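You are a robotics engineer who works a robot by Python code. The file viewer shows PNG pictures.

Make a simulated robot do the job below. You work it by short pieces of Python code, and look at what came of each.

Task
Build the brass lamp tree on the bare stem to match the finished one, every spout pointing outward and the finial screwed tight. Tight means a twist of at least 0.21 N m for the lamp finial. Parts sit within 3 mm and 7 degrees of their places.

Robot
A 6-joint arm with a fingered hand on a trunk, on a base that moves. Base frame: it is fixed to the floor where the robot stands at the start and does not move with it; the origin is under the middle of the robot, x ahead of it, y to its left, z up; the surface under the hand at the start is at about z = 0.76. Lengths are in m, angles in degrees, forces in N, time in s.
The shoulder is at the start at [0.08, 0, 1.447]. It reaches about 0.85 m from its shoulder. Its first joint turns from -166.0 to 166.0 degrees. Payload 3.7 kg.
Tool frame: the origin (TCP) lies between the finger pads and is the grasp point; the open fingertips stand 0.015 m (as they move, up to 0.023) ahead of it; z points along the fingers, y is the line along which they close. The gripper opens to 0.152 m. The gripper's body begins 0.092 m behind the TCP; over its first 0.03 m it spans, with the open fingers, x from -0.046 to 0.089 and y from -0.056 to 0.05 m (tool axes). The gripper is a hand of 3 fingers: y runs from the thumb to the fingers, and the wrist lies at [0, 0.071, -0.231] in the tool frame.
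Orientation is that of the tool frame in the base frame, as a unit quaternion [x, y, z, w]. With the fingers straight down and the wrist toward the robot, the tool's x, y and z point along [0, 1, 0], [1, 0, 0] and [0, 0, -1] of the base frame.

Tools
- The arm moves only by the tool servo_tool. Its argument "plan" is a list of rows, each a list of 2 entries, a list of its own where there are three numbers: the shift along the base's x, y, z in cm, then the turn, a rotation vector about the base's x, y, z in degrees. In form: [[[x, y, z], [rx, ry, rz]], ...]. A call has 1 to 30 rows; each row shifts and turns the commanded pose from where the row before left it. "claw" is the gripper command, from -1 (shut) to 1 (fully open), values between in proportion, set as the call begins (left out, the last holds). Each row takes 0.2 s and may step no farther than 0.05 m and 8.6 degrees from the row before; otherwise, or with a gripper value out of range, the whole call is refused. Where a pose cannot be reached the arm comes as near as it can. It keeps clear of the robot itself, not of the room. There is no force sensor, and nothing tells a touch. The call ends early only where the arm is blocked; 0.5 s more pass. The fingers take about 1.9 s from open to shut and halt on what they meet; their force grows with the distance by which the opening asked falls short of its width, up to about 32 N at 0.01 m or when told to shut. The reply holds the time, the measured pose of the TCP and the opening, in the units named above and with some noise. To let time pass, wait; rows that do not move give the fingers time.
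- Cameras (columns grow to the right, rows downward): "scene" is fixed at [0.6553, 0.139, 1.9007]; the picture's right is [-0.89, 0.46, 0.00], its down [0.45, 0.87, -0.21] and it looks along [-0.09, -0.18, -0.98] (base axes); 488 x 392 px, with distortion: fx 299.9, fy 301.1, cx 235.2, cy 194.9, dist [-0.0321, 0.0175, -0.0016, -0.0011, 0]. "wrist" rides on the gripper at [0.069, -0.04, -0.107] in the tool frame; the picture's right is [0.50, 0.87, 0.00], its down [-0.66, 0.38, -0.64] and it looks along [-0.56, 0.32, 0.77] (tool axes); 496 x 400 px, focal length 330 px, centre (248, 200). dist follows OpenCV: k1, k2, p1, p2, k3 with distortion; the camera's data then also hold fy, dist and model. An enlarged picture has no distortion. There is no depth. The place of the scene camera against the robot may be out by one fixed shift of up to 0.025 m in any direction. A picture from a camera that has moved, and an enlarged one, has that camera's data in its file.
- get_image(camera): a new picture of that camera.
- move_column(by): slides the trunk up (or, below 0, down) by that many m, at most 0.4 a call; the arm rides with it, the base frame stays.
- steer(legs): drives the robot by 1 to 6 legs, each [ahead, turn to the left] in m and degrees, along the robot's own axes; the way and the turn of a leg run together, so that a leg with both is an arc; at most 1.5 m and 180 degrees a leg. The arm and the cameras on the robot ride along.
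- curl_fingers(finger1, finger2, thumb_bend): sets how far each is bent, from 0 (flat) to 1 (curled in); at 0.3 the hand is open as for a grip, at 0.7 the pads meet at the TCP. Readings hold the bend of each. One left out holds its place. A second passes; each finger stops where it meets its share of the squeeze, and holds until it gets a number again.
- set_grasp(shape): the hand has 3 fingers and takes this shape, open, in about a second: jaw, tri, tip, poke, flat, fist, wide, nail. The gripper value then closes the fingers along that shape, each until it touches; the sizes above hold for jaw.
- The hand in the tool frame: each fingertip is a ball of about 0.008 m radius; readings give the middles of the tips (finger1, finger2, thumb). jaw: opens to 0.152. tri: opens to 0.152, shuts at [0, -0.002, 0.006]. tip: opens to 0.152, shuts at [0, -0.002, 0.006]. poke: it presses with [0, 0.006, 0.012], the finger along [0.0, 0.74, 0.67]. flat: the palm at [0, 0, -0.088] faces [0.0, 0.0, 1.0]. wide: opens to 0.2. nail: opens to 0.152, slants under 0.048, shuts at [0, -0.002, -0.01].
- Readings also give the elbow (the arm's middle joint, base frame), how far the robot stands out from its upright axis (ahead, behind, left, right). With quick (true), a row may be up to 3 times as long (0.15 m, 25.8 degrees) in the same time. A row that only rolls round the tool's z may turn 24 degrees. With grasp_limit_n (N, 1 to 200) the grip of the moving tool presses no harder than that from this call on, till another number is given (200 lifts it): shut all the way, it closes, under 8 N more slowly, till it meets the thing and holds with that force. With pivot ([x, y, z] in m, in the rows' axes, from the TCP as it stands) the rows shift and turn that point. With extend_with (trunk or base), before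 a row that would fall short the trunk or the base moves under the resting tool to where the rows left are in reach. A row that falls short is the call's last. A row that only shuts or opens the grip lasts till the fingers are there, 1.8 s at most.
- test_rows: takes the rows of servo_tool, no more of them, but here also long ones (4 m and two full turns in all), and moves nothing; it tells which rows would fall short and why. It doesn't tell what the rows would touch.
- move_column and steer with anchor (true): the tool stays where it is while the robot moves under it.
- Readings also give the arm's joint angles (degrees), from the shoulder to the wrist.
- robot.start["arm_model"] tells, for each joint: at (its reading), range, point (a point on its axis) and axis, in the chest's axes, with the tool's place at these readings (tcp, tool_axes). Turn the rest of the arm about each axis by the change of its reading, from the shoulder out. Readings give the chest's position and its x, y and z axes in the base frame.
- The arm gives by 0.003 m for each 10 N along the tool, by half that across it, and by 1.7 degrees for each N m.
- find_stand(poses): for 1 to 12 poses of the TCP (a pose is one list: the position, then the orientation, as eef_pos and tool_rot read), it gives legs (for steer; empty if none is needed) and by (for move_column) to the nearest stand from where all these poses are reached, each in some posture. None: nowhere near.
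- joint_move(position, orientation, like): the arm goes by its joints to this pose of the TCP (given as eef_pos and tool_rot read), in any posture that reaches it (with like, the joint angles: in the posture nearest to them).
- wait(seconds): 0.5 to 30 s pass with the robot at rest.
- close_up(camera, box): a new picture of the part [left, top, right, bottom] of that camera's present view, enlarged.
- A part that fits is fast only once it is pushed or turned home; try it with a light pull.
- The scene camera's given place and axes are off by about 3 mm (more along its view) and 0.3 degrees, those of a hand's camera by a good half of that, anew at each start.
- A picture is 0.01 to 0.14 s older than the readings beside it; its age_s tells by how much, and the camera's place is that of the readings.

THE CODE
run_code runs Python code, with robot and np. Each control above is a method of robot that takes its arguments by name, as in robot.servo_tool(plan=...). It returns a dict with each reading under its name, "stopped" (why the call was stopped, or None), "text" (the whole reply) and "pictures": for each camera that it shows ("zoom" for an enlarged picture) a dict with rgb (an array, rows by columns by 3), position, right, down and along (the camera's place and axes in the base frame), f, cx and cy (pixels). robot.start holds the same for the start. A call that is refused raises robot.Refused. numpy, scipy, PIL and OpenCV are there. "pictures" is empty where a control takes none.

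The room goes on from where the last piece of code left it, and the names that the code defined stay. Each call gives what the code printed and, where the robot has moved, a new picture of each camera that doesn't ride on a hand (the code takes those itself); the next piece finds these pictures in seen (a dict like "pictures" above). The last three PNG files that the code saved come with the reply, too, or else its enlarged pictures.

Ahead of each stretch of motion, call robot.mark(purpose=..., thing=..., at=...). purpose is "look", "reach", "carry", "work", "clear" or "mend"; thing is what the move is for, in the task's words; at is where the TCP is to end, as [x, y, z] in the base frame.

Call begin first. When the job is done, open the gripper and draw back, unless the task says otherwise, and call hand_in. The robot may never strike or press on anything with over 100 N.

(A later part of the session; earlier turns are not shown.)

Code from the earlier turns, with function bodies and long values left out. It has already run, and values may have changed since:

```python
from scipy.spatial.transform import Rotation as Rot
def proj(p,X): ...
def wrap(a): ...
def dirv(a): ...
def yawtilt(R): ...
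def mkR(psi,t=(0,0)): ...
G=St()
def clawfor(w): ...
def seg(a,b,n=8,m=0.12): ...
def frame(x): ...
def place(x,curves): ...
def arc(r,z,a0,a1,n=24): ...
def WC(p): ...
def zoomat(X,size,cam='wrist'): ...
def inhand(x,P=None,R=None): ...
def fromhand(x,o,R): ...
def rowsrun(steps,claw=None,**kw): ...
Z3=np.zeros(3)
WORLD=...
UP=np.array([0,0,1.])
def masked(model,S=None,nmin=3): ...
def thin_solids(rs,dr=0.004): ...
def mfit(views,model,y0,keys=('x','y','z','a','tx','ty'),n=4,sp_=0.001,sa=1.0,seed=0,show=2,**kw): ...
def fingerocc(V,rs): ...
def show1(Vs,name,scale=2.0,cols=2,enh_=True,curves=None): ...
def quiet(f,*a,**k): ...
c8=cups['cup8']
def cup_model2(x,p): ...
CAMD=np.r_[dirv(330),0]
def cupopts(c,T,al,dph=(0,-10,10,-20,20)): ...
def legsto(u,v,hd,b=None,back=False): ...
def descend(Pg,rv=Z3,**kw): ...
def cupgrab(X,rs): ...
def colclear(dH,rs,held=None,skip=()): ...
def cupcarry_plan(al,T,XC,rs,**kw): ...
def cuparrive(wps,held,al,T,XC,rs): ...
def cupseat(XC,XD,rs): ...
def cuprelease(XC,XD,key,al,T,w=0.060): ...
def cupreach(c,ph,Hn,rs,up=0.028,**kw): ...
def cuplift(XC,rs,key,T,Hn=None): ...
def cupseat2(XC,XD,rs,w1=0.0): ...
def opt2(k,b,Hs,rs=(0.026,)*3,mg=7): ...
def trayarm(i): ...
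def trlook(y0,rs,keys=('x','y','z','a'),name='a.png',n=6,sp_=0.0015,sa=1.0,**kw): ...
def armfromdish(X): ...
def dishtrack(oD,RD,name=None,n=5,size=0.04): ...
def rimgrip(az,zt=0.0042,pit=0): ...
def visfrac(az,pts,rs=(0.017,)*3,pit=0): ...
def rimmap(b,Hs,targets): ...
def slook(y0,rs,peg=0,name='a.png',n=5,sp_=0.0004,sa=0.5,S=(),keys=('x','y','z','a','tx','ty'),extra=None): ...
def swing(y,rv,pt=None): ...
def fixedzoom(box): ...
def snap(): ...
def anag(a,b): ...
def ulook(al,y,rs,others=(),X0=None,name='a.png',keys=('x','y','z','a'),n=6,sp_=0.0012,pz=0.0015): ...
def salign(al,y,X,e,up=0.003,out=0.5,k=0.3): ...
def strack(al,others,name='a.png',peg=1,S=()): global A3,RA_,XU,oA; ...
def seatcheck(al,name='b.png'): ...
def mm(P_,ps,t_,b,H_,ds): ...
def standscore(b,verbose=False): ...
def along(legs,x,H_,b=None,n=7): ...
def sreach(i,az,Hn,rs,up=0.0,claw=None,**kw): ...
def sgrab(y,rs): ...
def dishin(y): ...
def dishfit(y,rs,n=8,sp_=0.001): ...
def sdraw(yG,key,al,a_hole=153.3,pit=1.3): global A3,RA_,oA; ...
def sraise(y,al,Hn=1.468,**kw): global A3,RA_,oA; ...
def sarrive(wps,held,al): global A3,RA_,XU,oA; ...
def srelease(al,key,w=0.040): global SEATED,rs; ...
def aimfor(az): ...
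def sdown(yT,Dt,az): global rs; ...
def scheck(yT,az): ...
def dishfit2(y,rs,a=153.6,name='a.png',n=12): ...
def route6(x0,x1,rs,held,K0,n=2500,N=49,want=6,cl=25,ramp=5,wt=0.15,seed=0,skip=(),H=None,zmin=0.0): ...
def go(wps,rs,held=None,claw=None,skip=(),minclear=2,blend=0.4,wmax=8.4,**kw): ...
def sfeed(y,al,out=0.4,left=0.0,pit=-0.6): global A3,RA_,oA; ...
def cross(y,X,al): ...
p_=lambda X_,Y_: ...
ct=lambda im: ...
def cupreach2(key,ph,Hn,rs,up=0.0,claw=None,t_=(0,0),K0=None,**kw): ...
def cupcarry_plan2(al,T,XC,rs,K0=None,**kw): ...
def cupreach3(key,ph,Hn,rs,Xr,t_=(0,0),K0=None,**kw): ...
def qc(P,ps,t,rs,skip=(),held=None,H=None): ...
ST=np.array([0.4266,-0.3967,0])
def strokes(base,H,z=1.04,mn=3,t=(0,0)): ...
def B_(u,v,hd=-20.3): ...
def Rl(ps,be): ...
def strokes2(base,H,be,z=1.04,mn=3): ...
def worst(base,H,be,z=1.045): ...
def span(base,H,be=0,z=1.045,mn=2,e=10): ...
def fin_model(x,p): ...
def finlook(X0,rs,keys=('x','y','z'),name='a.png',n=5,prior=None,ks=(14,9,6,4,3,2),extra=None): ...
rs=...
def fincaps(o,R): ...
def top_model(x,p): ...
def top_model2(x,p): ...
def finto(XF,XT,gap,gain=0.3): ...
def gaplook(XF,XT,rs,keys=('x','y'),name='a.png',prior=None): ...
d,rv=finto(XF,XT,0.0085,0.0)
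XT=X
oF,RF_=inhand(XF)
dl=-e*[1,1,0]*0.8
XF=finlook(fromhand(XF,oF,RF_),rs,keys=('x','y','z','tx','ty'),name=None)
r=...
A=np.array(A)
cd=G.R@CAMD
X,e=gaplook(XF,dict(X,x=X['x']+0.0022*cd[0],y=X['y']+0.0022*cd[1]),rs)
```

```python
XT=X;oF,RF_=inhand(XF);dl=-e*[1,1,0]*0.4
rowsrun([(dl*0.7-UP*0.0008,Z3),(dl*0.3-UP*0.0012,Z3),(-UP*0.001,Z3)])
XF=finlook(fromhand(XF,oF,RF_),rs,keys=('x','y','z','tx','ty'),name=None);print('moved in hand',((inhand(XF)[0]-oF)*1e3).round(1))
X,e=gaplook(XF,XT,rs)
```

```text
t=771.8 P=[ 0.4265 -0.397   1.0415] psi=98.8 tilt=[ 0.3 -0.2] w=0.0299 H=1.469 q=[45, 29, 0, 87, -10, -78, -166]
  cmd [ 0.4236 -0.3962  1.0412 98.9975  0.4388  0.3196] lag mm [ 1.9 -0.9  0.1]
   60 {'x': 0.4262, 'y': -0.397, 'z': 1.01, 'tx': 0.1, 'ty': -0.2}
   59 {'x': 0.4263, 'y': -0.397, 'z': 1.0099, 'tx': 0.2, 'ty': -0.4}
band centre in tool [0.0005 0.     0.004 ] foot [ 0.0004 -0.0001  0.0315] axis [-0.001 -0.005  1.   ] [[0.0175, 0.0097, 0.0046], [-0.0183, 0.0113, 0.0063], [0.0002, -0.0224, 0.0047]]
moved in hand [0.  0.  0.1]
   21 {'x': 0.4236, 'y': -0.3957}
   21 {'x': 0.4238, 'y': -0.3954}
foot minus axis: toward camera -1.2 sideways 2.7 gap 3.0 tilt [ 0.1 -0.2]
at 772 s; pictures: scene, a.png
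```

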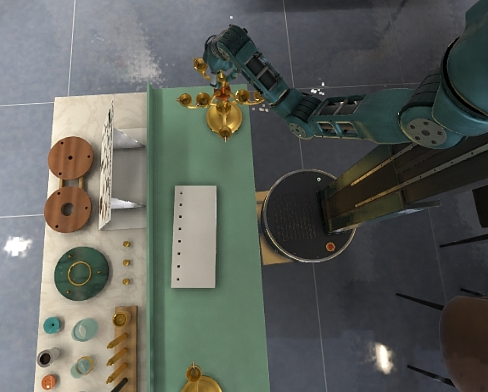

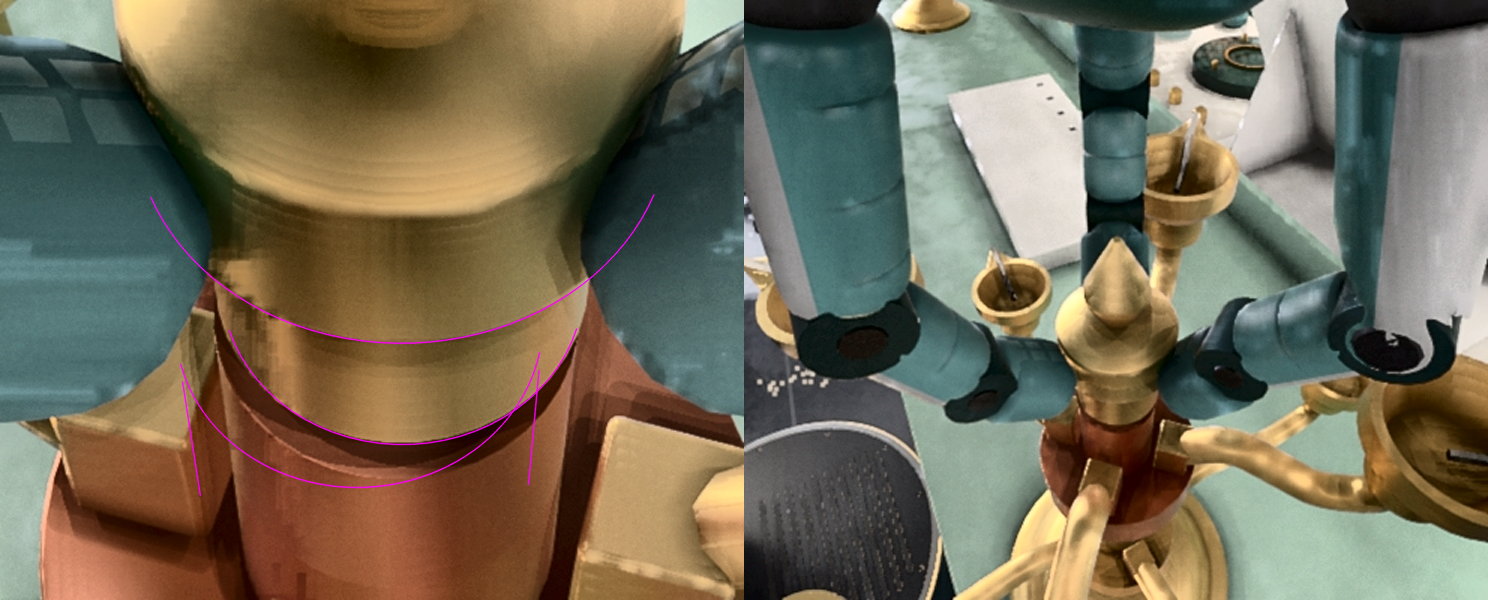

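```python
def gapfit(XF,rs,g0,name='a.png',span=(-2.5,-1.2,0,1.2,2.5)):
    """gap under the finial, taking both as concentric toward the camera"""
    o,R=frame(XF);Z=fingerocc(zoomat(o-UP*0.002,0.036),rs);cd=(Z['position']-o)*[1,1,0];cd/=np.linalg.norm(cd);a=np.degrees(np.arctan2(cd[1],cd[0]))
    def footm(x,p): return place(dict(x=o[0],y=o[1],z=o[2],a=a,tx=0,ty=0),[arc(0.0123,x['fz'],-60,60,50)+[0,x['fs'],0]])
    F=mfit([Z],masked(footm,thin_solids(rs,0.004)),dict(XF,fz=0,fs=0),keys=('fz','fs'),n=3,sp_=0.0002,ks=(6,4,3,2),show=0)
    def mod(x,p):
        c=Z['position']-o;b=np.degrees(np.arccos(0.0126/np.linalg.norm(c[:2])));oo=np.array([0,x['s'],0])
        return place(dict(x=o[0],y=o[1],z=o[2],a=a,tx=0,ty=0),[arc(0.0126,-x['g'],-65,65,50)+oo]+[seg([*(0.0126*dirv(sg*b)),-x['g']-0.003],[*(0.0126*dirv(sg*b)),-0.022],24)+oo for sg in (1,-1)])
    m=masked(mod,thin_solids(rs,0.004));L=[mfit([Z],m,dict(XF,g=g0+d*1e-3,s=0),keys=('g','s'),n=3,sp_=0.0004,ks=(8,5,3,2),show=0) for d in span];L.sort(key=lambda y:-y['sc']);X=L[0]
    print('gap %.2f sideways %.2f'%((X['g']+F['fz'])*1e3,(F['fs']-X['s'])*1e3),[(round(y['sc']),round((y['g']+F['fz'])*1e3,1)) for y in L],round(F['sc']))
    if name: show1([Z,Z],name,curves=[m(X,Z)+footm(F,Z),[]],scale=1.5)
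    return X['g']+F['fz'],F['fs']-X['s']
g,s_=gapfit(XF,rs,0.004)
```

```text
gap 4.18 sideways 0.07 [(18, np.float64(4.2)), (18, np.float64(1.7)), (15, np.float64(3.2)), (15, np.float64(5.4)), (15, np.float64(6.7))] 21
at 772 s; pictures: a.png
```

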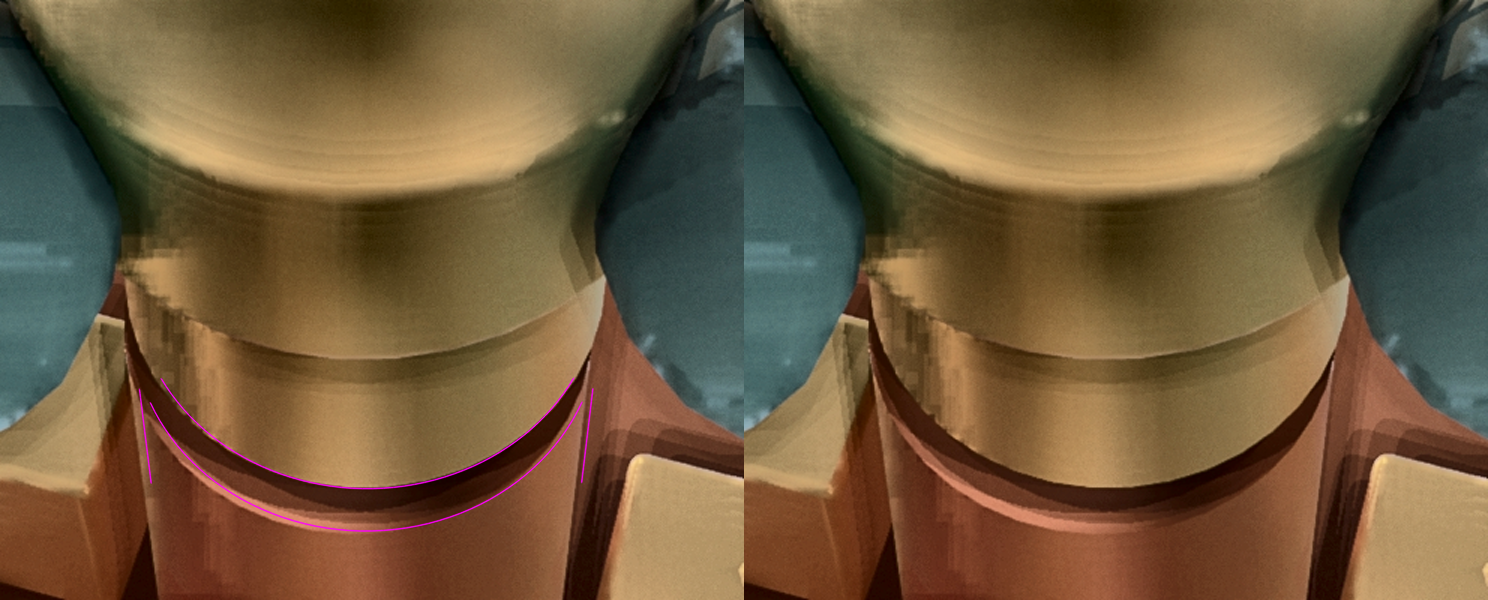

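```python
def rollsteps(ang,dz=0.0,dl=Z3,step=8.4):
    n=int(np.ceil(abs(ang)/step+0.8));w=np.ones(n);w[0]=0.7;w[-1]=0.5;w/=w.sum()
    return [((UP*dz+np.array(dl))*k,UP*ang*k) for k in w]
st=rollsteps(-90,-0.002);print(len(st),max(abs(s[1][2]) for s in st))
print(robot.test_rows(plan=[[list(map(float,d*100)),list(map(float,r_))] for d,r_ in st])['text'].split('\n')[0])
robot.mark(purpose='work',thing='finial',at=[float(v) for v in G.cmd[:3]-UP*0.002])
oF,RF_=inhand(XF);r=rowsrun(st);print(r["joints allow a turn about the tool's z of"],r['fingertips'])
XF=finlook(dict(fromhand(XF,oF,RF_),a=0),rs,keys=('x','y','z','tx','ty'),name='b.png');print('moved in hand',((inhand(XF)[0]-oF)*1e3).round(1))
g,s_=gapfit(XF,rs,0.003)
```

```text
12 8.035714285714286
every row is in reach
t=774.7 P=[ 0.4253 -0.398   1.0416] psi=8.8 tilt=[-0.1 -0.5] w=0.03 H=1.469 q=[40, 46, 0, 54, -40, -111, -80]
  cmd [ 0.4236 -0.3962  1.0392  8.9975  0.3196 -0.4388] lag mm [ 1.2 -1.4  2.1]
[10.0, -90.0] [[0.0175, 0.0097, 0.0046], [-0.0183, 0.0113, 0.0063], [0.0002, -0.0224, 0.0047]]
   56 {'x': 0.4258, 'y': -0.3977, 'z': 1.01, 'tx': 0.2, 'ty': 0.0}
   55 {'x': 0.4258, 'y': -0.3978, 'z': 1.0098, 'tx': -0.0, 'ty': -0.1}
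band centre in tool [0.0001 0.0005 0.0041] foot [0.0003 0.0003 0.0316] axis [ 0.006 -0.008  1.   ] [[0.0175, 0.0097, 0.0046], [-0.0183, 0.0113, 0.0063], [0.0002, -0.0224, 0.0047]]
moved in hand [-0.1  0.4  0.1]
gap 4.38 sideways 0.07 [(37, np.float64(4.4)), (34, np.float64(5.7)), (33, np.float64(3.2)), (28, np.float64(0.7)), (26, np.float64(2.0))] 21
at 775 s; pictures: scene, b.png, a.png
```

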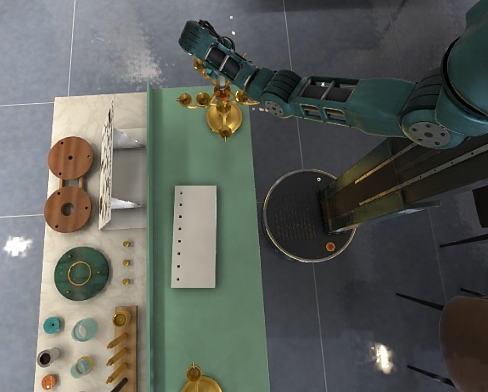

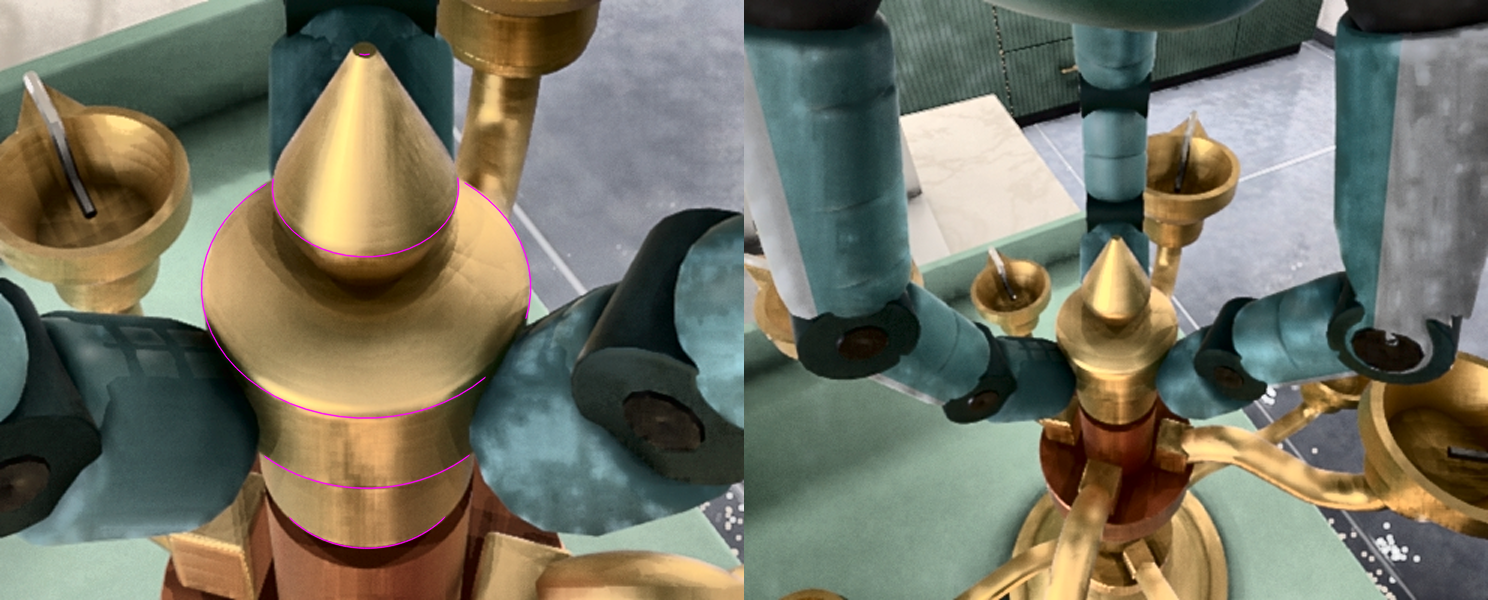

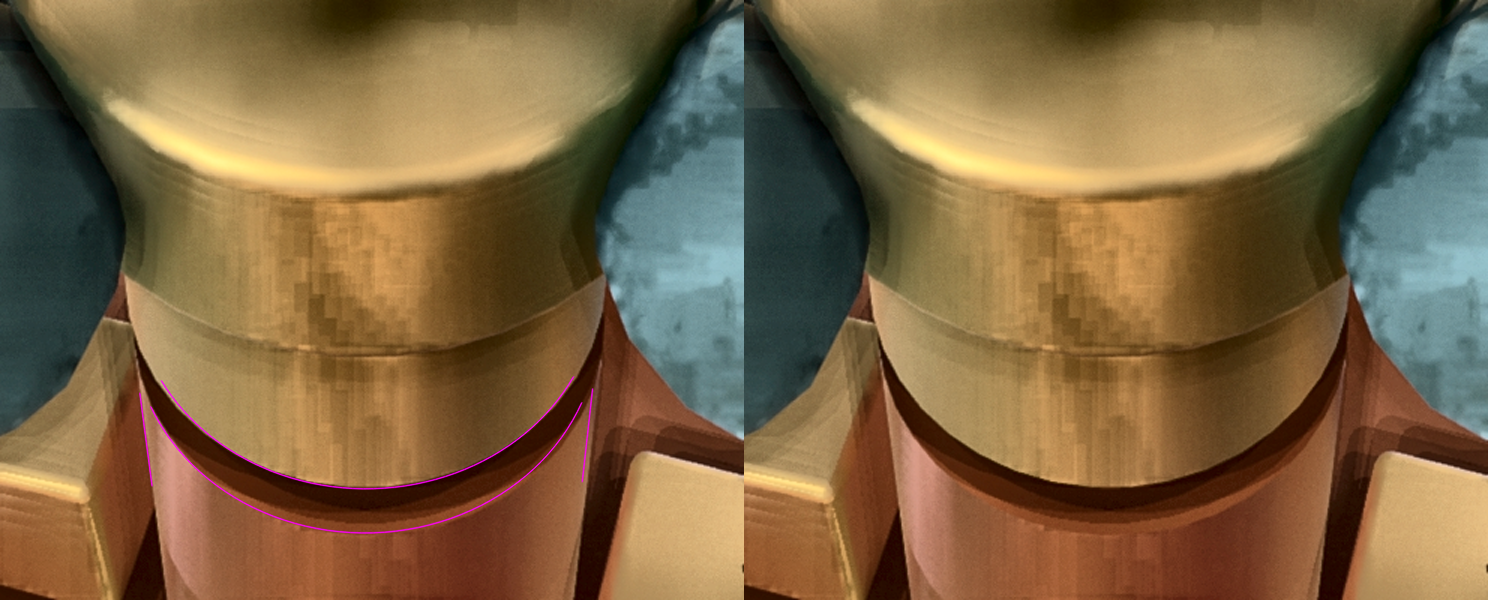

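```python
def rollback(psi_to=100.,dz=0.0,dl=Z3,w=0.043,step=17):
    ang=psi_to-G.cmd[3];st=rollsteps(ang,dz,dl,step)
    R=mkR(G.cmd[3],G.cmd[4:]);fix=-np.r_[G.cmd[4:],0]
    st=[(Z3,Z3)]+[(d,r_) for d,r_ in st];st[1]=(st[1][0],st[1][1]+fix)
    return rowsrun(st,claw=clawfor(w),quick=True)
robot.mark(purpose='work',thing='finial',at=[float(v) for v in G.cmd[:3]+UP*0.003])
XFw=dict(XF);r=rollback(100.,0.003,np.array([0.0008,-0.0004,0]));rs=[0.029]*3;print(r["joints allow a turn about the tool's z of"],r['fingertips'])
XF=finlook(dict(XFw,x=G.P[0],y=G.P[1],tx=0,ty=0),rs,keys=('x','y','z','tx','ty'),name='b.png',n=8)
g,s_=gapfit(XF,rs,0.0035)
```

```text
t=777.6 P=[ 0.4262 -0.3977  1.0419] psi=99.9 tilt=[-0.3  0.1] w=0.0434 H=1.469 q=[45, 29, 0, 88, -10, -77, -167]
  cmd [ 0.4244 -0.3966  1.0422 99.9998 -0.0269  0.0405] lag mm [ 1.6 -0.5 -0.9]
[100.0, 0.0] [[0.0244, 0.0144, 0.0063], [-0.0258, 0.015, 0.0059], [-0.0001, -0.0305, 0.0062]]
   76 {'x': 0.4253, 'y': -0.3973, 'z': 1.0092, 'tx': 0.2, 'ty': 0.3}
   73 {'x': 0.4253, 'y': -0.3974, 'z': 1.0092, 'tx': 0.1, 'ty': 0.2}
band centre in tool [0.0007 0.0005 0.0052] foot [0.0008 0.0007 0.0327] axis [0.002 0.009 1.   ] [[0.0244, 0.0144, 0.0063], [-0.0258, 0.015, 0.0059], [-0.0001, -0.0305, 0.0062]]
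gap 3.68 sideways 0.07 [(38, np.float64(3.7)), (32, np.float64(2.5)), (30, np.float64(4.9)), (27, np.float64(6.2)), (25, np.float64(1.2))] 20
at 778 s; pictures: scene, b.png, a.png
```

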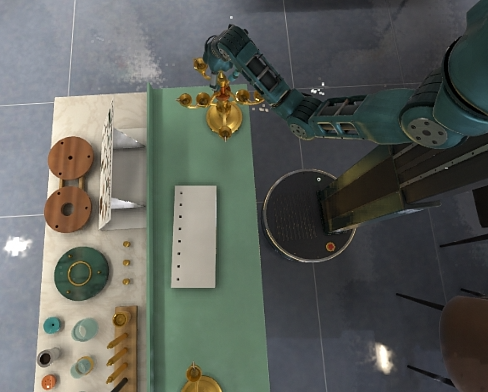

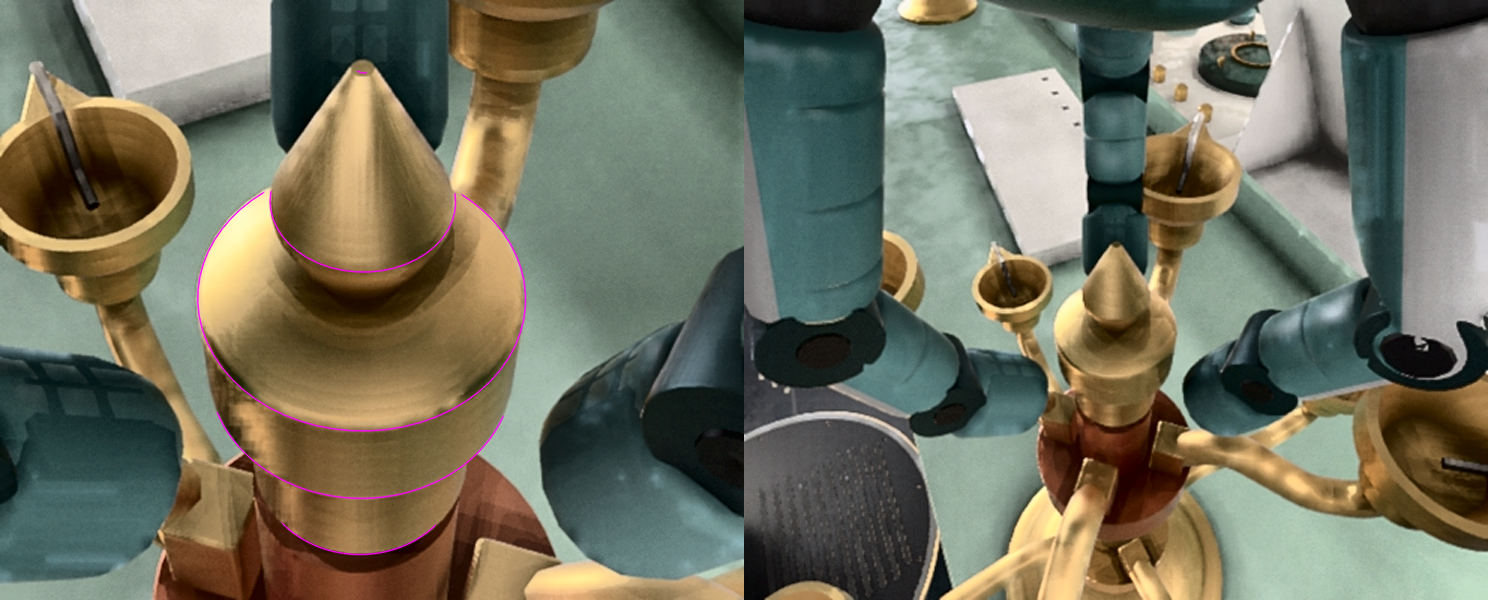

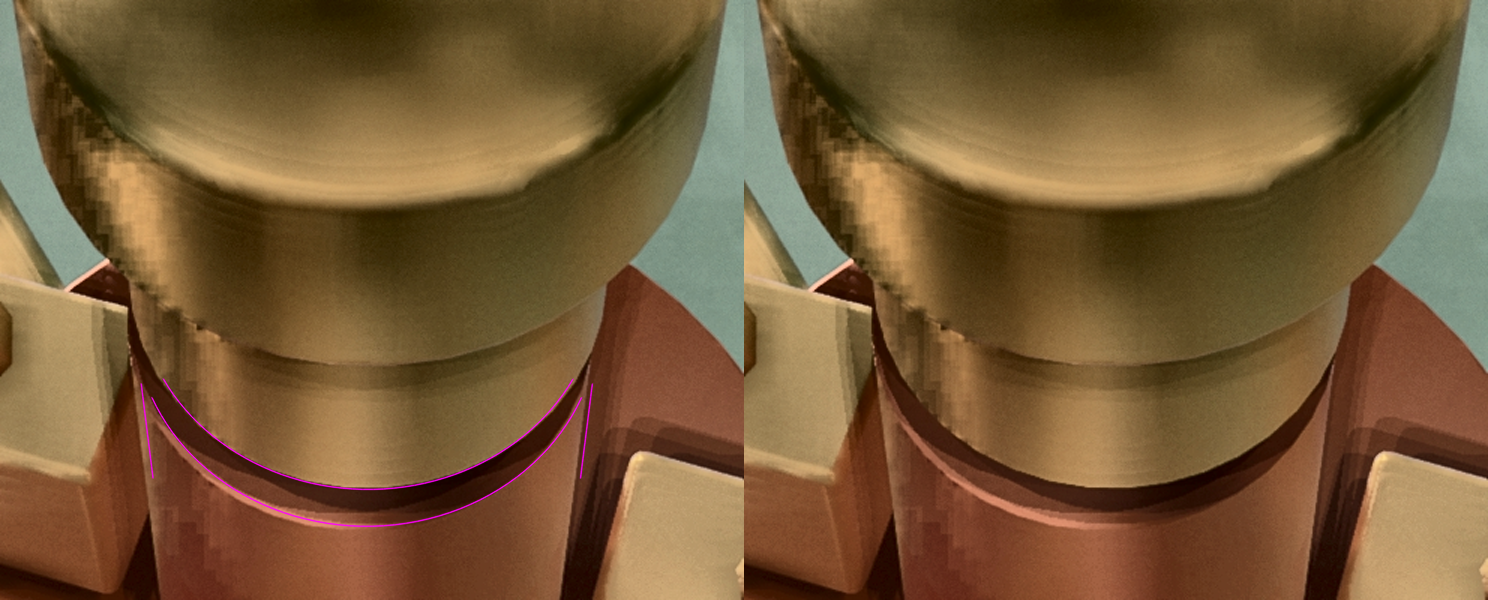

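```python
from scipy.ndimage import map_coordinates,gaussian_filter1d
def gapprof(XF,rs,name='a.png'):
    o,R=frame(XF);Z=zoomat(o-UP*0.002,0.036);cd=(Z['position']-o)*[1,1,0];a=np.degrees(np.arctan2(cd[1],cd[0]));gs=np.arange(-0.003,0.008,0.00005);I=Z['rgb'].astype(float)
    th=np.arange(-34,16,1.0)
    def prof(R_,s):
        out=[]
        for g in gs:
            P=o+np.c_[R_*np.cos(np.radians(a+th))-s*np.sin(np.radians(a)),R_*np.sin(np.radians(a+th))+s*np.cos(np.radians(a)),-g+0*th];q=proj(Z,P)
            out.append([map_coordinates(I[...,k],[q[:,1],q[:,0]],order=1).mean() for k in range(3)])
        return np.array(out)
    Pn=prof(0.0123,0);d=gaussian_filter1d(Pn,2,axis=0,order=1);i0=int(np.argmin(d[:,1]+1e3*(np.abs(gs)>0.0015)))
    pk_=[(round((gs[i]-gs[i0])*1e3,2),round(d[i].sum(),1)) for i in range(i0+6,len(gs)-1) if abs(d[i].sum())>0.7 and abs(d[i].sum())>=max(abs(d[i-1].sum()),abs(d[i+1].sum()))]
    print('foot edge at %.2f; edges below it (mm, sign)'%(gs[i0]*1e3),pk_)
    if name: show1([Z,WC(G.W)],name,curves=[[],[]],scale=1.5)
    return pk_
gapprof(XF,rs,None)
def stroke(ang=-92,dz=-0.001,lim=18,step=12):
    return rowsrun([(Z3,Z3)]+rollsteps(ang,dz,Z3,step),claw=-1,grasp_limit_n=lim,quick=True)
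def look_(name=None):
    global XF
    XF=finlook(dict(XF,x=G.P[0],y=G.P[1],z=G.P[2]-0.0325,tx=0,ty=0),rs,keys=('x','y','z'),name=name,n=8);o,R=inhand(XF);return o+R[:,2]*0.0275
robot.mark(purpose='work',thing='finial',at=[float(v) for v in G.cmd[:3]-UP*0.001])
r=stroke();print(r['fingertips']);NS=2
r=rollback(100.,0.0005);bc=look_();gapprof(XF,rs)
```

```text
foot edge at -0.25; edges below it (mm, sign) [(np.float64(2.45), np.float64(1.8)), (np.float64(3.45), np.float64(1.0)), (np.float64(4.2), np.float64(4.5)), (np.float64(5.3), np.float64(-2.8))]
t=780.9 P=[ 0.4263 -0.3987  1.0411] psi=7.9 tilt=[-0.3  0.4] w=0.0283 H=1.469 q=[40, 47, 0, 53, -40, -112, -79]
  cmd [ 0.4244 -0.3966  1.0412  7.9998  0.0414  0.0255] lag mm [ 1.1 -1.6 -0.4]
[[0.0191, 0.011, 0.0058], [-0.0183, 0.0109, 0.0055], [0.0003, -0.0211, 0.0065]]
t=784.3 P=[ 0.4253 -0.3951  1.0417] psi=99.9 tilt=[-0.3 -0.3] w=0.0434 H=1.469 q=[45, 28, 0, 88, -9, -77, -167]
  cmd [  0.4244  -0.3966   1.0417 100.      -0.0038  -0.0022] lag mm [0.5 0.7 0.7]
   65 {'x': 0.4256, 'y': -0.3954, 'z': 1.0088}
   64 {'x': 0.4255, 'y': -0.3954, 'z': 1.0088}
band centre in tool [-0.0002 -0.0003  0.0054] foot [-0.0001 -0.0001  0.0329] axis [0.005 0.005 1.   ] [[0.0262, 0.0153, 0.0061], [-0.0249, 0.0148, 0.006], [0.0003, -0.029, 0.0065]]
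foot edge at -0.20; edges below it (mm, sign) [(np.float64(1.85), np.float64(1.6)), (np.float64(2.2), np.float64(1.8)), (np.float64(3.1), np.float64(1.2)), (np.float64(4.15), np.float64(3.9)), (np.float64(5.05), np.float64(-2.5))]
at 784 s; pictures: scene, a.png
```

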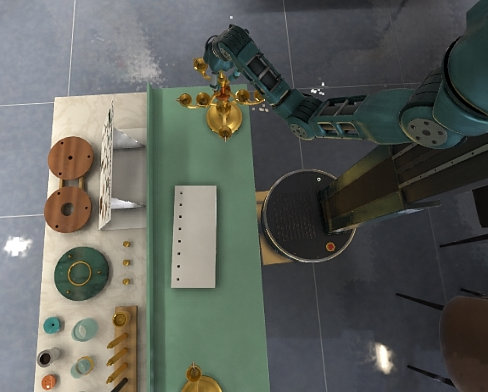

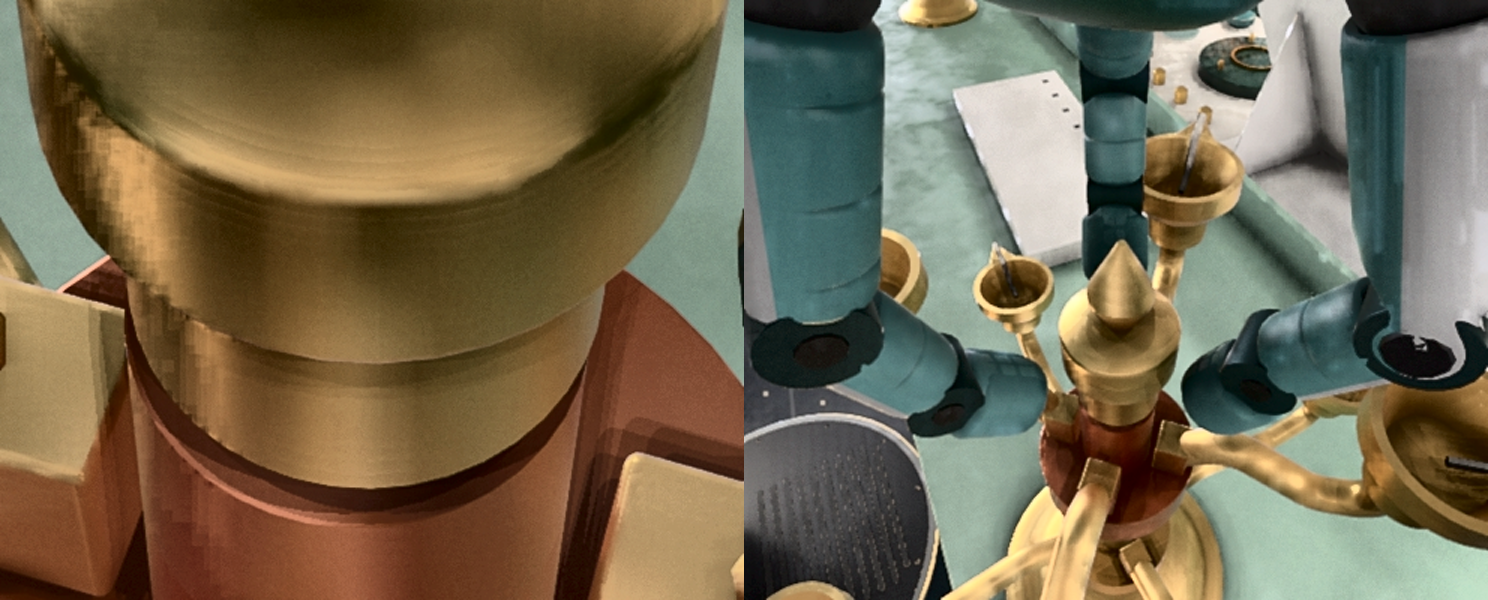

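```python
def cycle(lim=18,end=4.5,back=102.,name=None):
    global NS,bc
    r=stroke(end-G.cmd[3],-0.0008,lim);NS+=1;p1=G.psi
    dz=0.0008-np.clip(bc[2]-0.0052,-0.001,0.001)*0.7-0.0003
    r=rollback(back,dz);bc=look_();e=gapprof(XF,rs,name);print('== stroke',NS,'ended at',round(p1,1),'edges',[(float(a),float(b)) for a,b in e]);return e
e=cycle();e=cycle(name='a.png')
```

```text
t=787.3 P=[ 0.4266 -0.3969  1.0409] psi=4.3 tilt=[-0.4  0.3] w=0.0304 H=1.469 q=[40, 48, 0, 51, -40, -113, -76]
  cmd [ 0.4244 -0.3966  1.0409  4.5    -0.0018  0.004 ] lag mm [ 1.8  0.1 -0.6]
t=790.2 P=[ 0.4256 -0.3963  1.043 ] psi=102.1 tilt=[-0.1 -0.1] w=0.0425 H=1.470 q=[46, 29, 0, 88, -8, -77, -169]
  cmd [  0.4244  -0.3966   1.0412 102.       0.0002  -0.0004] lag mm [ 0.7 -0.2  1.3]
   65 {'x': 0.4253, 'y': -0.3962, 'z': 1.0096}
   65 {'x': 0.4253, 'y': -0.3962, 'z': 1.0096}
band centre in tool [0.0002 0.0002 0.0059] foot [0.0003 0.0002 0.0334] axis [0.001 0.003 1.   ] [[0.0263, 0.0151, 0.0067], [-0.0261, 0.0153, 0.0065], [0.0001, -0.0305, 0.0057]]
foot edge at -0.15; edges below it (mm, sign) [(np.float64(1.95), np.float64(1.8)), (np.float64(2.35), np.float64(1.6)), (np.float64(3.0), np.float64(1.1)), (np.float64(4.15), np.float64(3.2)), (np.float64(4.85), np.float64(-1.6))]
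== stroke 3 ended at 4.3 edges [(1.95, 1.8), (2.35, 1.6), (3.0, 1.1), (4.15, 3.2), (4.85, -1.6)]
t=793.3 P=[ 0.4258 -0.3974  1.0404] psi=4.0 tilt=[-0.5  0.4] w=0.0265 H=1.470 q=[40, 48, 0, 51, -40, -113, -76]
  cmd [ 0.4244 -0.3966  1.0404  4.5    -0.0004 -0.0002] lag mm [ 1.4 -0.9  0.2]
t=796.2 P=[ 0.4249 -0.3961  1.0404] psi=102.1 tilt=[-0.2 -0.1] w=0.0433 H=1.468 q=[46, 28, 0, 88, -8, -77, -169]
  cmd [  0.4244  -0.3966   1.0405 102.       0.       0.    ] lag mm [0.5 0.6 0.3]
   73 {'x': 0.4245, 'y': -0.3968, 'z': 1.0082}
   72 {'x': 0.4245, 'y': -0.3967, 'z': 1.0082}
band centre in tool [ 0.0005 -0.0005  0.0047] foot [ 0.0006 -0.0004  0.0322] axis [0.001 0.004 1.   ] [[0.0256, 0.0156, 0.0062], [-0.0259, 0.0142, 0.0054], [-0.0001, -0.0303, 0.0059]]
foot edge at -0.15; edges below it (mm, sign) [(np.float64(2.2), np.float64(1.7)), (np.float64(3.05), np.float64(1.1)), (np.float64(3.85), np.float64(2.1)), (np.float64(4.65), np.float64(-0.8))]
== stroke 4 ended at 4.0 edges [(2.2, 1.7), (3.05, 1.1), (3.85, 2.1), (4.65, -0.8)]
at 796 s; pictures: scene, a.png
```

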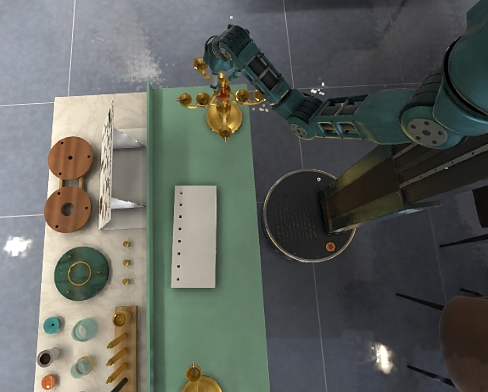

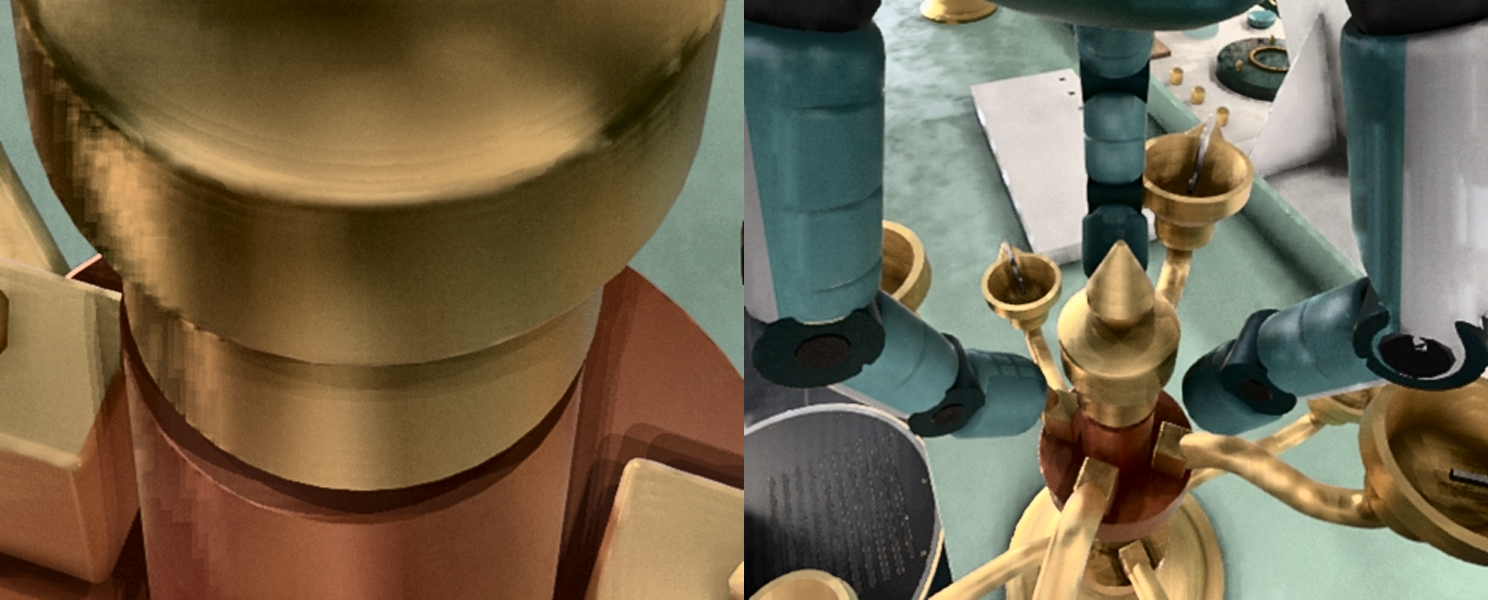

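```python
GZ=[]
def gapstrip(XF):
    """the joint between finial and sleeve, unrolled: rows are mm below the foot, columns the angle round it"""
    o,R=frame(XF);Z=zoomat(o-UP*0.002,0.034);cd=(Z['position']-o)*[1,1,0];a=np.degrees(np.arctan2(cd[1],cd[0]));gs=np.arange(-0.002,0.008,0.00005);th=np.arange(-60,60,0.5);I=Z['rgb'].astype(float)
    TH,GS=np.meshgrid(np.radians(a+th),gs);q=proj(Z,o+np.c_[0.0123*np.cos(TH.ravel()),0.0123*np.sin(TH.ravel()),-GS.ravel()])
    S=np.stack([map_coordinates(I[...,k],[q[:,1],q[:,0]],order=1).reshape(TH.shape) for k in range(3)],-1)
    d=gaussian_filter1d(S[:,70:150,1].mean(1),2,order=1);i0=int(np.argmin(d[:80]));return np.roll(S,40-i0,0)
def showstrips(name='c.png'):
    from PIL import Image,ImageDraw
    L=GZ[-6:];im=Image.fromarray(np.clip(np.concatenate([s for n,s in L],1)*1.5,0,255).astype(np.uint8)).resize((240*len(L),600));D=ImageDraw.Draw(im)
    for k,(n,s) in enumerate(L):
        D.text((k*240+4,4),'stroke %s'%n,fill=(255,255,255))
        for mm_ in range(0,8): D.line([(k*240,120+60*mm_),(k*240+14,120+60*mm_)],fill=(0,255,255));D.text((k*240+16,114+60*mm_),str(mm_),fill=(0,255,255))
    im.save(name)
GZ.append((NS,gapstrip(XF)))
def cycle(lim=18,end=4.5,back=102.):
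    global NS,bc
    r=quiet(stroke,end-G.cmd[3],-0.0007,lim);NS+=1;p1=G.psi;print('stroke',NS,'lag deg %.1f'%(p1-G.cmd[3]),'w',r['width'],r['fingertips'],r['stopped'],'P',G.P)
    dz=0.0007-np.clip(bc[2]-0.0048,-0.001,0.001)*0.7-0.0003
    r=quiet(rollback,back,dz);bc=quiet(look_);GZ.append((NS,gapstrip(XF)));print('   band',bc.round(4),'t',r['clock'],r['stopped']);return p1-end
for i in range(3):
    if cycle()>0.6: break
showstrips()
```

```text
stroke 5 lag deg -0.3 w 0.0291 [[0.0183, 0.0099, 0.0053], [-0.0181, 0.0108, 0.005], [-0.0002, -0.0217, 0.0063]] None P [ 0.4257 -0.3983  1.0401]
   band [-0.      0.0006  0.0049] t 802.4 None
stroke 6 lag deg -0.2 w 0.0286 [[0.0183, 0.0105, 0.005], [-0.0182, 0.0113, 0.0048], [0.0001, -0.021, 0.006]] None P [ 0.4254 -0.3971  1.0388]
   band [-0.0002  0.0007  0.0065] t 808.9 None
stroke 7 lag deg 0.3 w 0.0272 [[0.0183, 0.01, 0.005], [-0.0194, 0.0108, 0.0052], [0.0001, -0.0221, 0.0057]] None P [ 0.4253 -0.3963  1.0404]
   band [0.0001 0.0008 0.005 ] t 815.3 None
at 815 s; pictures: scene, c.png
```

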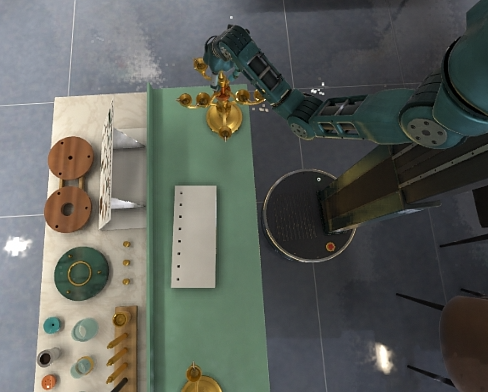

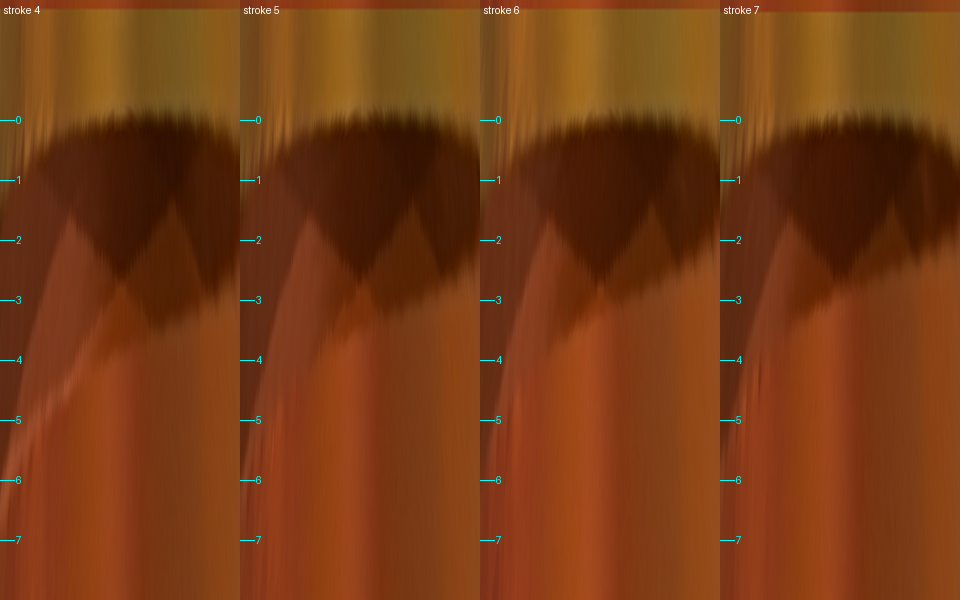

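```python
for i in range(4):
    if cycle()>0.8: break
showstrips()
```

```text
stroke 8 lag deg -0.2 w 0.029 [[0.0178, 0.0107, 0.0059], [-0.0207, 0.011, 0.0051], [0.0002, -0.0208, 0.0066]] None P [ 0.4244 -0.3963  1.0386]
   band [0.0008 0.0008 0.0044] t 821.3 None
stroke 9 lag deg 0.0 w 0.0287 [[0.0194, 0.0111, 0.0045], [-0.02, 0.0109, 0.0049], [-0.001, -0.0217, 0.0067]] None P [ 0.4256 -0.3984  1.0378]
   band [0.0004 0.0016 0.0046] t 827.5 None
stroke 10 lag deg -0.2 w 0.0282 [[0.0184, 0.0115, 0.0045], [-0.0194, 0.0113, 0.0047], [0.0008, -0.0199, 0.0057]] None P [ 0.424  -0.3974  1.0369]
   band [0.0004 0.0017 0.0046] t 833.6 None
stroke 11 lag deg -0.1 w 0.0285 [[0.0184, 0.0116, 0.0067], [-0.0188, 0.0114, 0.0048], [0.0002, -0.02, 0.0059]] None P [ 0.4248 -0.3974  1.0382]
   band [-0.0004  0.      0.0035] t 841.0 None
at 841 s; pictures: scene, c.png
```

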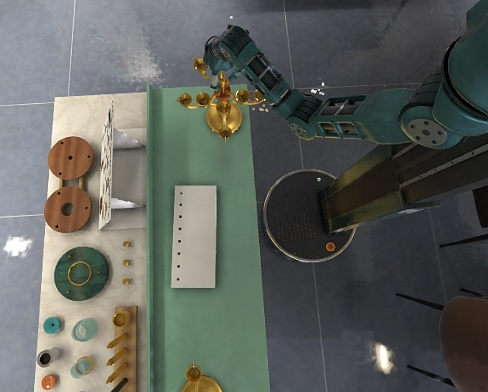

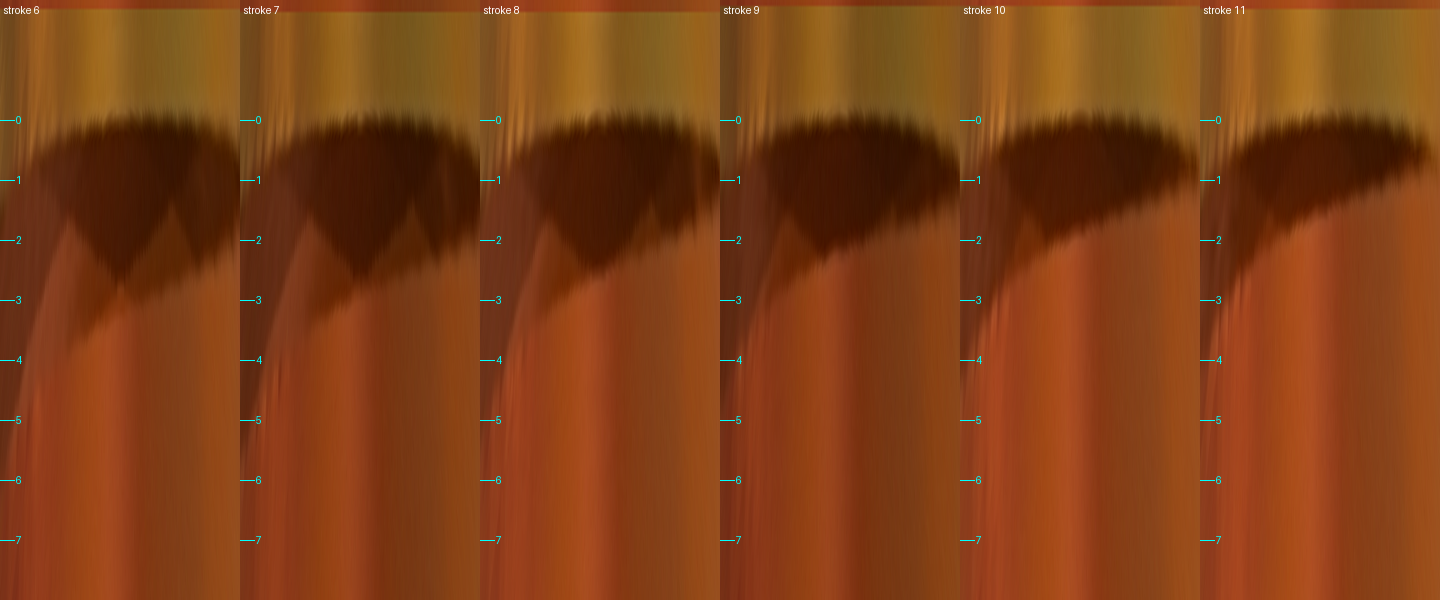

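```python
def lampyaw():
    out=[]
    for al,T in ((337,None),(67,None)):
        k='C%d'%al;c0=WORLD[k][:36,:3].mean(0)+UP*0.002;X0=dict(c8,x=c0[0],y=c0[1],z=c0[2],a=al,tx=0,ty=0,band=0.009)
        Z=zoomat(c0,0.09,'scene');X=mfit([Z],cup_model2,X0,keys=('x','y','a'),n=4,sp_=0.001,sa=2,ks=(16,10,6,4,3,2),show=0)
        out.append((round(float(np.degrees(np.arctan2(X['y']-ST[1],X['x']-ST[0]))%360),1),round(X['sc'])))
    return out
print(lampyaw())
for i in range(2):
    lg=cycle(lim=10);print(lampyaw())
    if lg>0.5: break
showstrips()
```

```text
[(337.1, 80), (67.3, 72)]
stroke 12 lag deg 0.1 w 0.029 [[0.0176, 0.0102, 0.0058], [-0.0193, 0.0104, 0.0064], [-0.0007, -0.0214, 0.0056]] None P [ 0.4263 -0.3962  1.0369]
   band [0.0007 0.0008 0.0058] t 846.6 None
[(337.2, 77), (67.3, 73)]
stroke 13 lag deg -0.2 w 0.0304 [[0.0189, 0.0107, 0.0044], [-0.0201, 0.0101, 0.0063], [0.0003, -0.0221, 0.0062]] None P [ 0.425  -0.397   1.0382]
   band [0.     0.0002 0.0052] t 852.7 None
[(337.1, 78), (67.3, 72)]
at 853 s; pictures: scene, c.png
```

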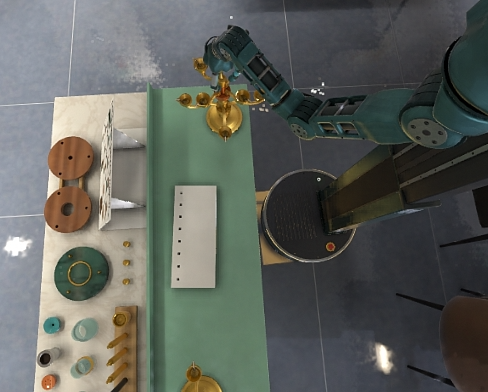

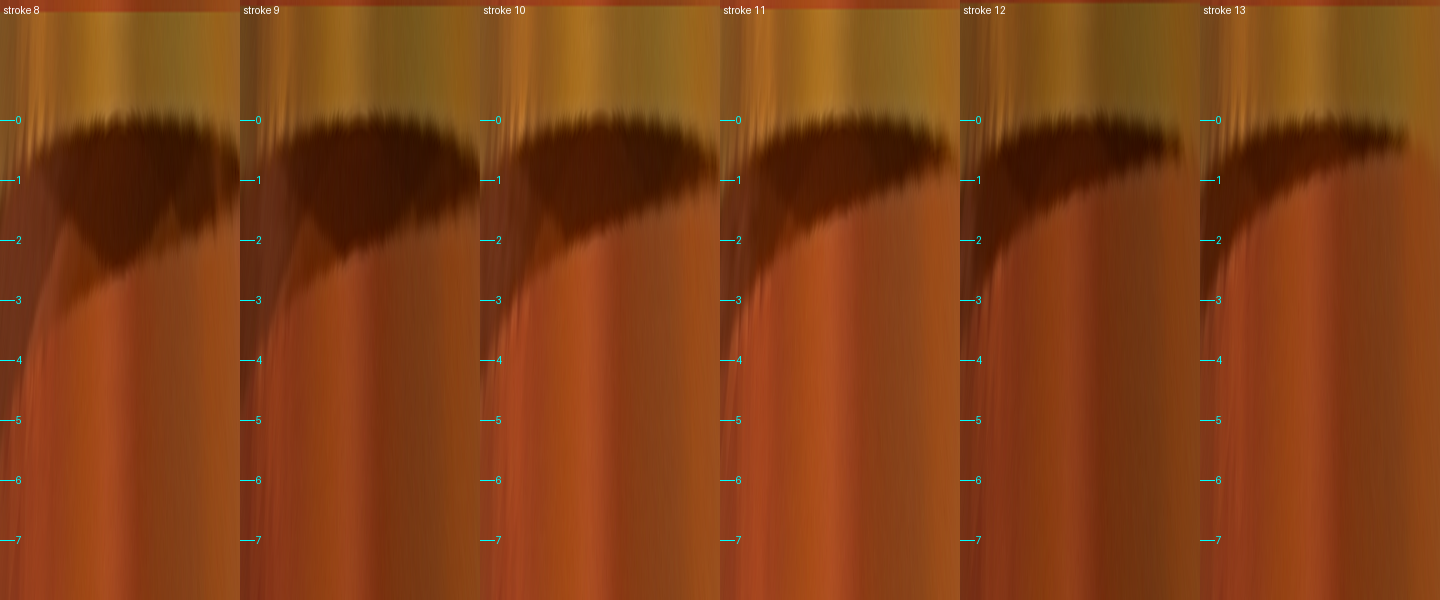

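```python
def cycle(lim=18,end=4.5,back=102.):
    global NS,bc,WEND
    r=quiet(stroke,end-G.cmd[3],-0.0005,lim);NS+=1;p1=G.psi;R2=Rot.from_quat(r['tool_rot']).as_matrix();WEND=G.W
    print('stroke',NS,'lag deg %.2f %.2f'%(p1-G.cmd[3],wrap(yawtilt(R2)[0]-G.cmd[3])),'w',r['width'],r['fingertips'],r['stopped'],'P',G.P,r['joint angles'])
    dz=0.0005-np.clip(bc[2]-0.0048,-0.001,0.001)*0.7-0.0002
    r=quiet(rollback,back,dz);bc=quiet(look_);GZ.append((NS,gapstrip(XF)));print('   band',bc.round(4),'t',r['clock'],r['stopped'],lampyaw());return p1-end
lg=cycle(lim=10);showstrips()
```

```text
stroke 14 lag deg -0.12 -0.20 w 0.0299 [[0.0178, 0.0096, 0.0062], [-0.0194, 0.0112, 0.0062], [0.0004, -0.023, 0.0052]] None P [ 0.4248 -0.397   1.0365] [40.0, 47.6, 0.0, 50.5, -39.3, -112.2, -75.3]
   band [0.0004 0.0013 0.006 ] t 858.5 None [(337.2, 81), (67.3, 79)]
at 858 s; pictures: scene, c.png
```

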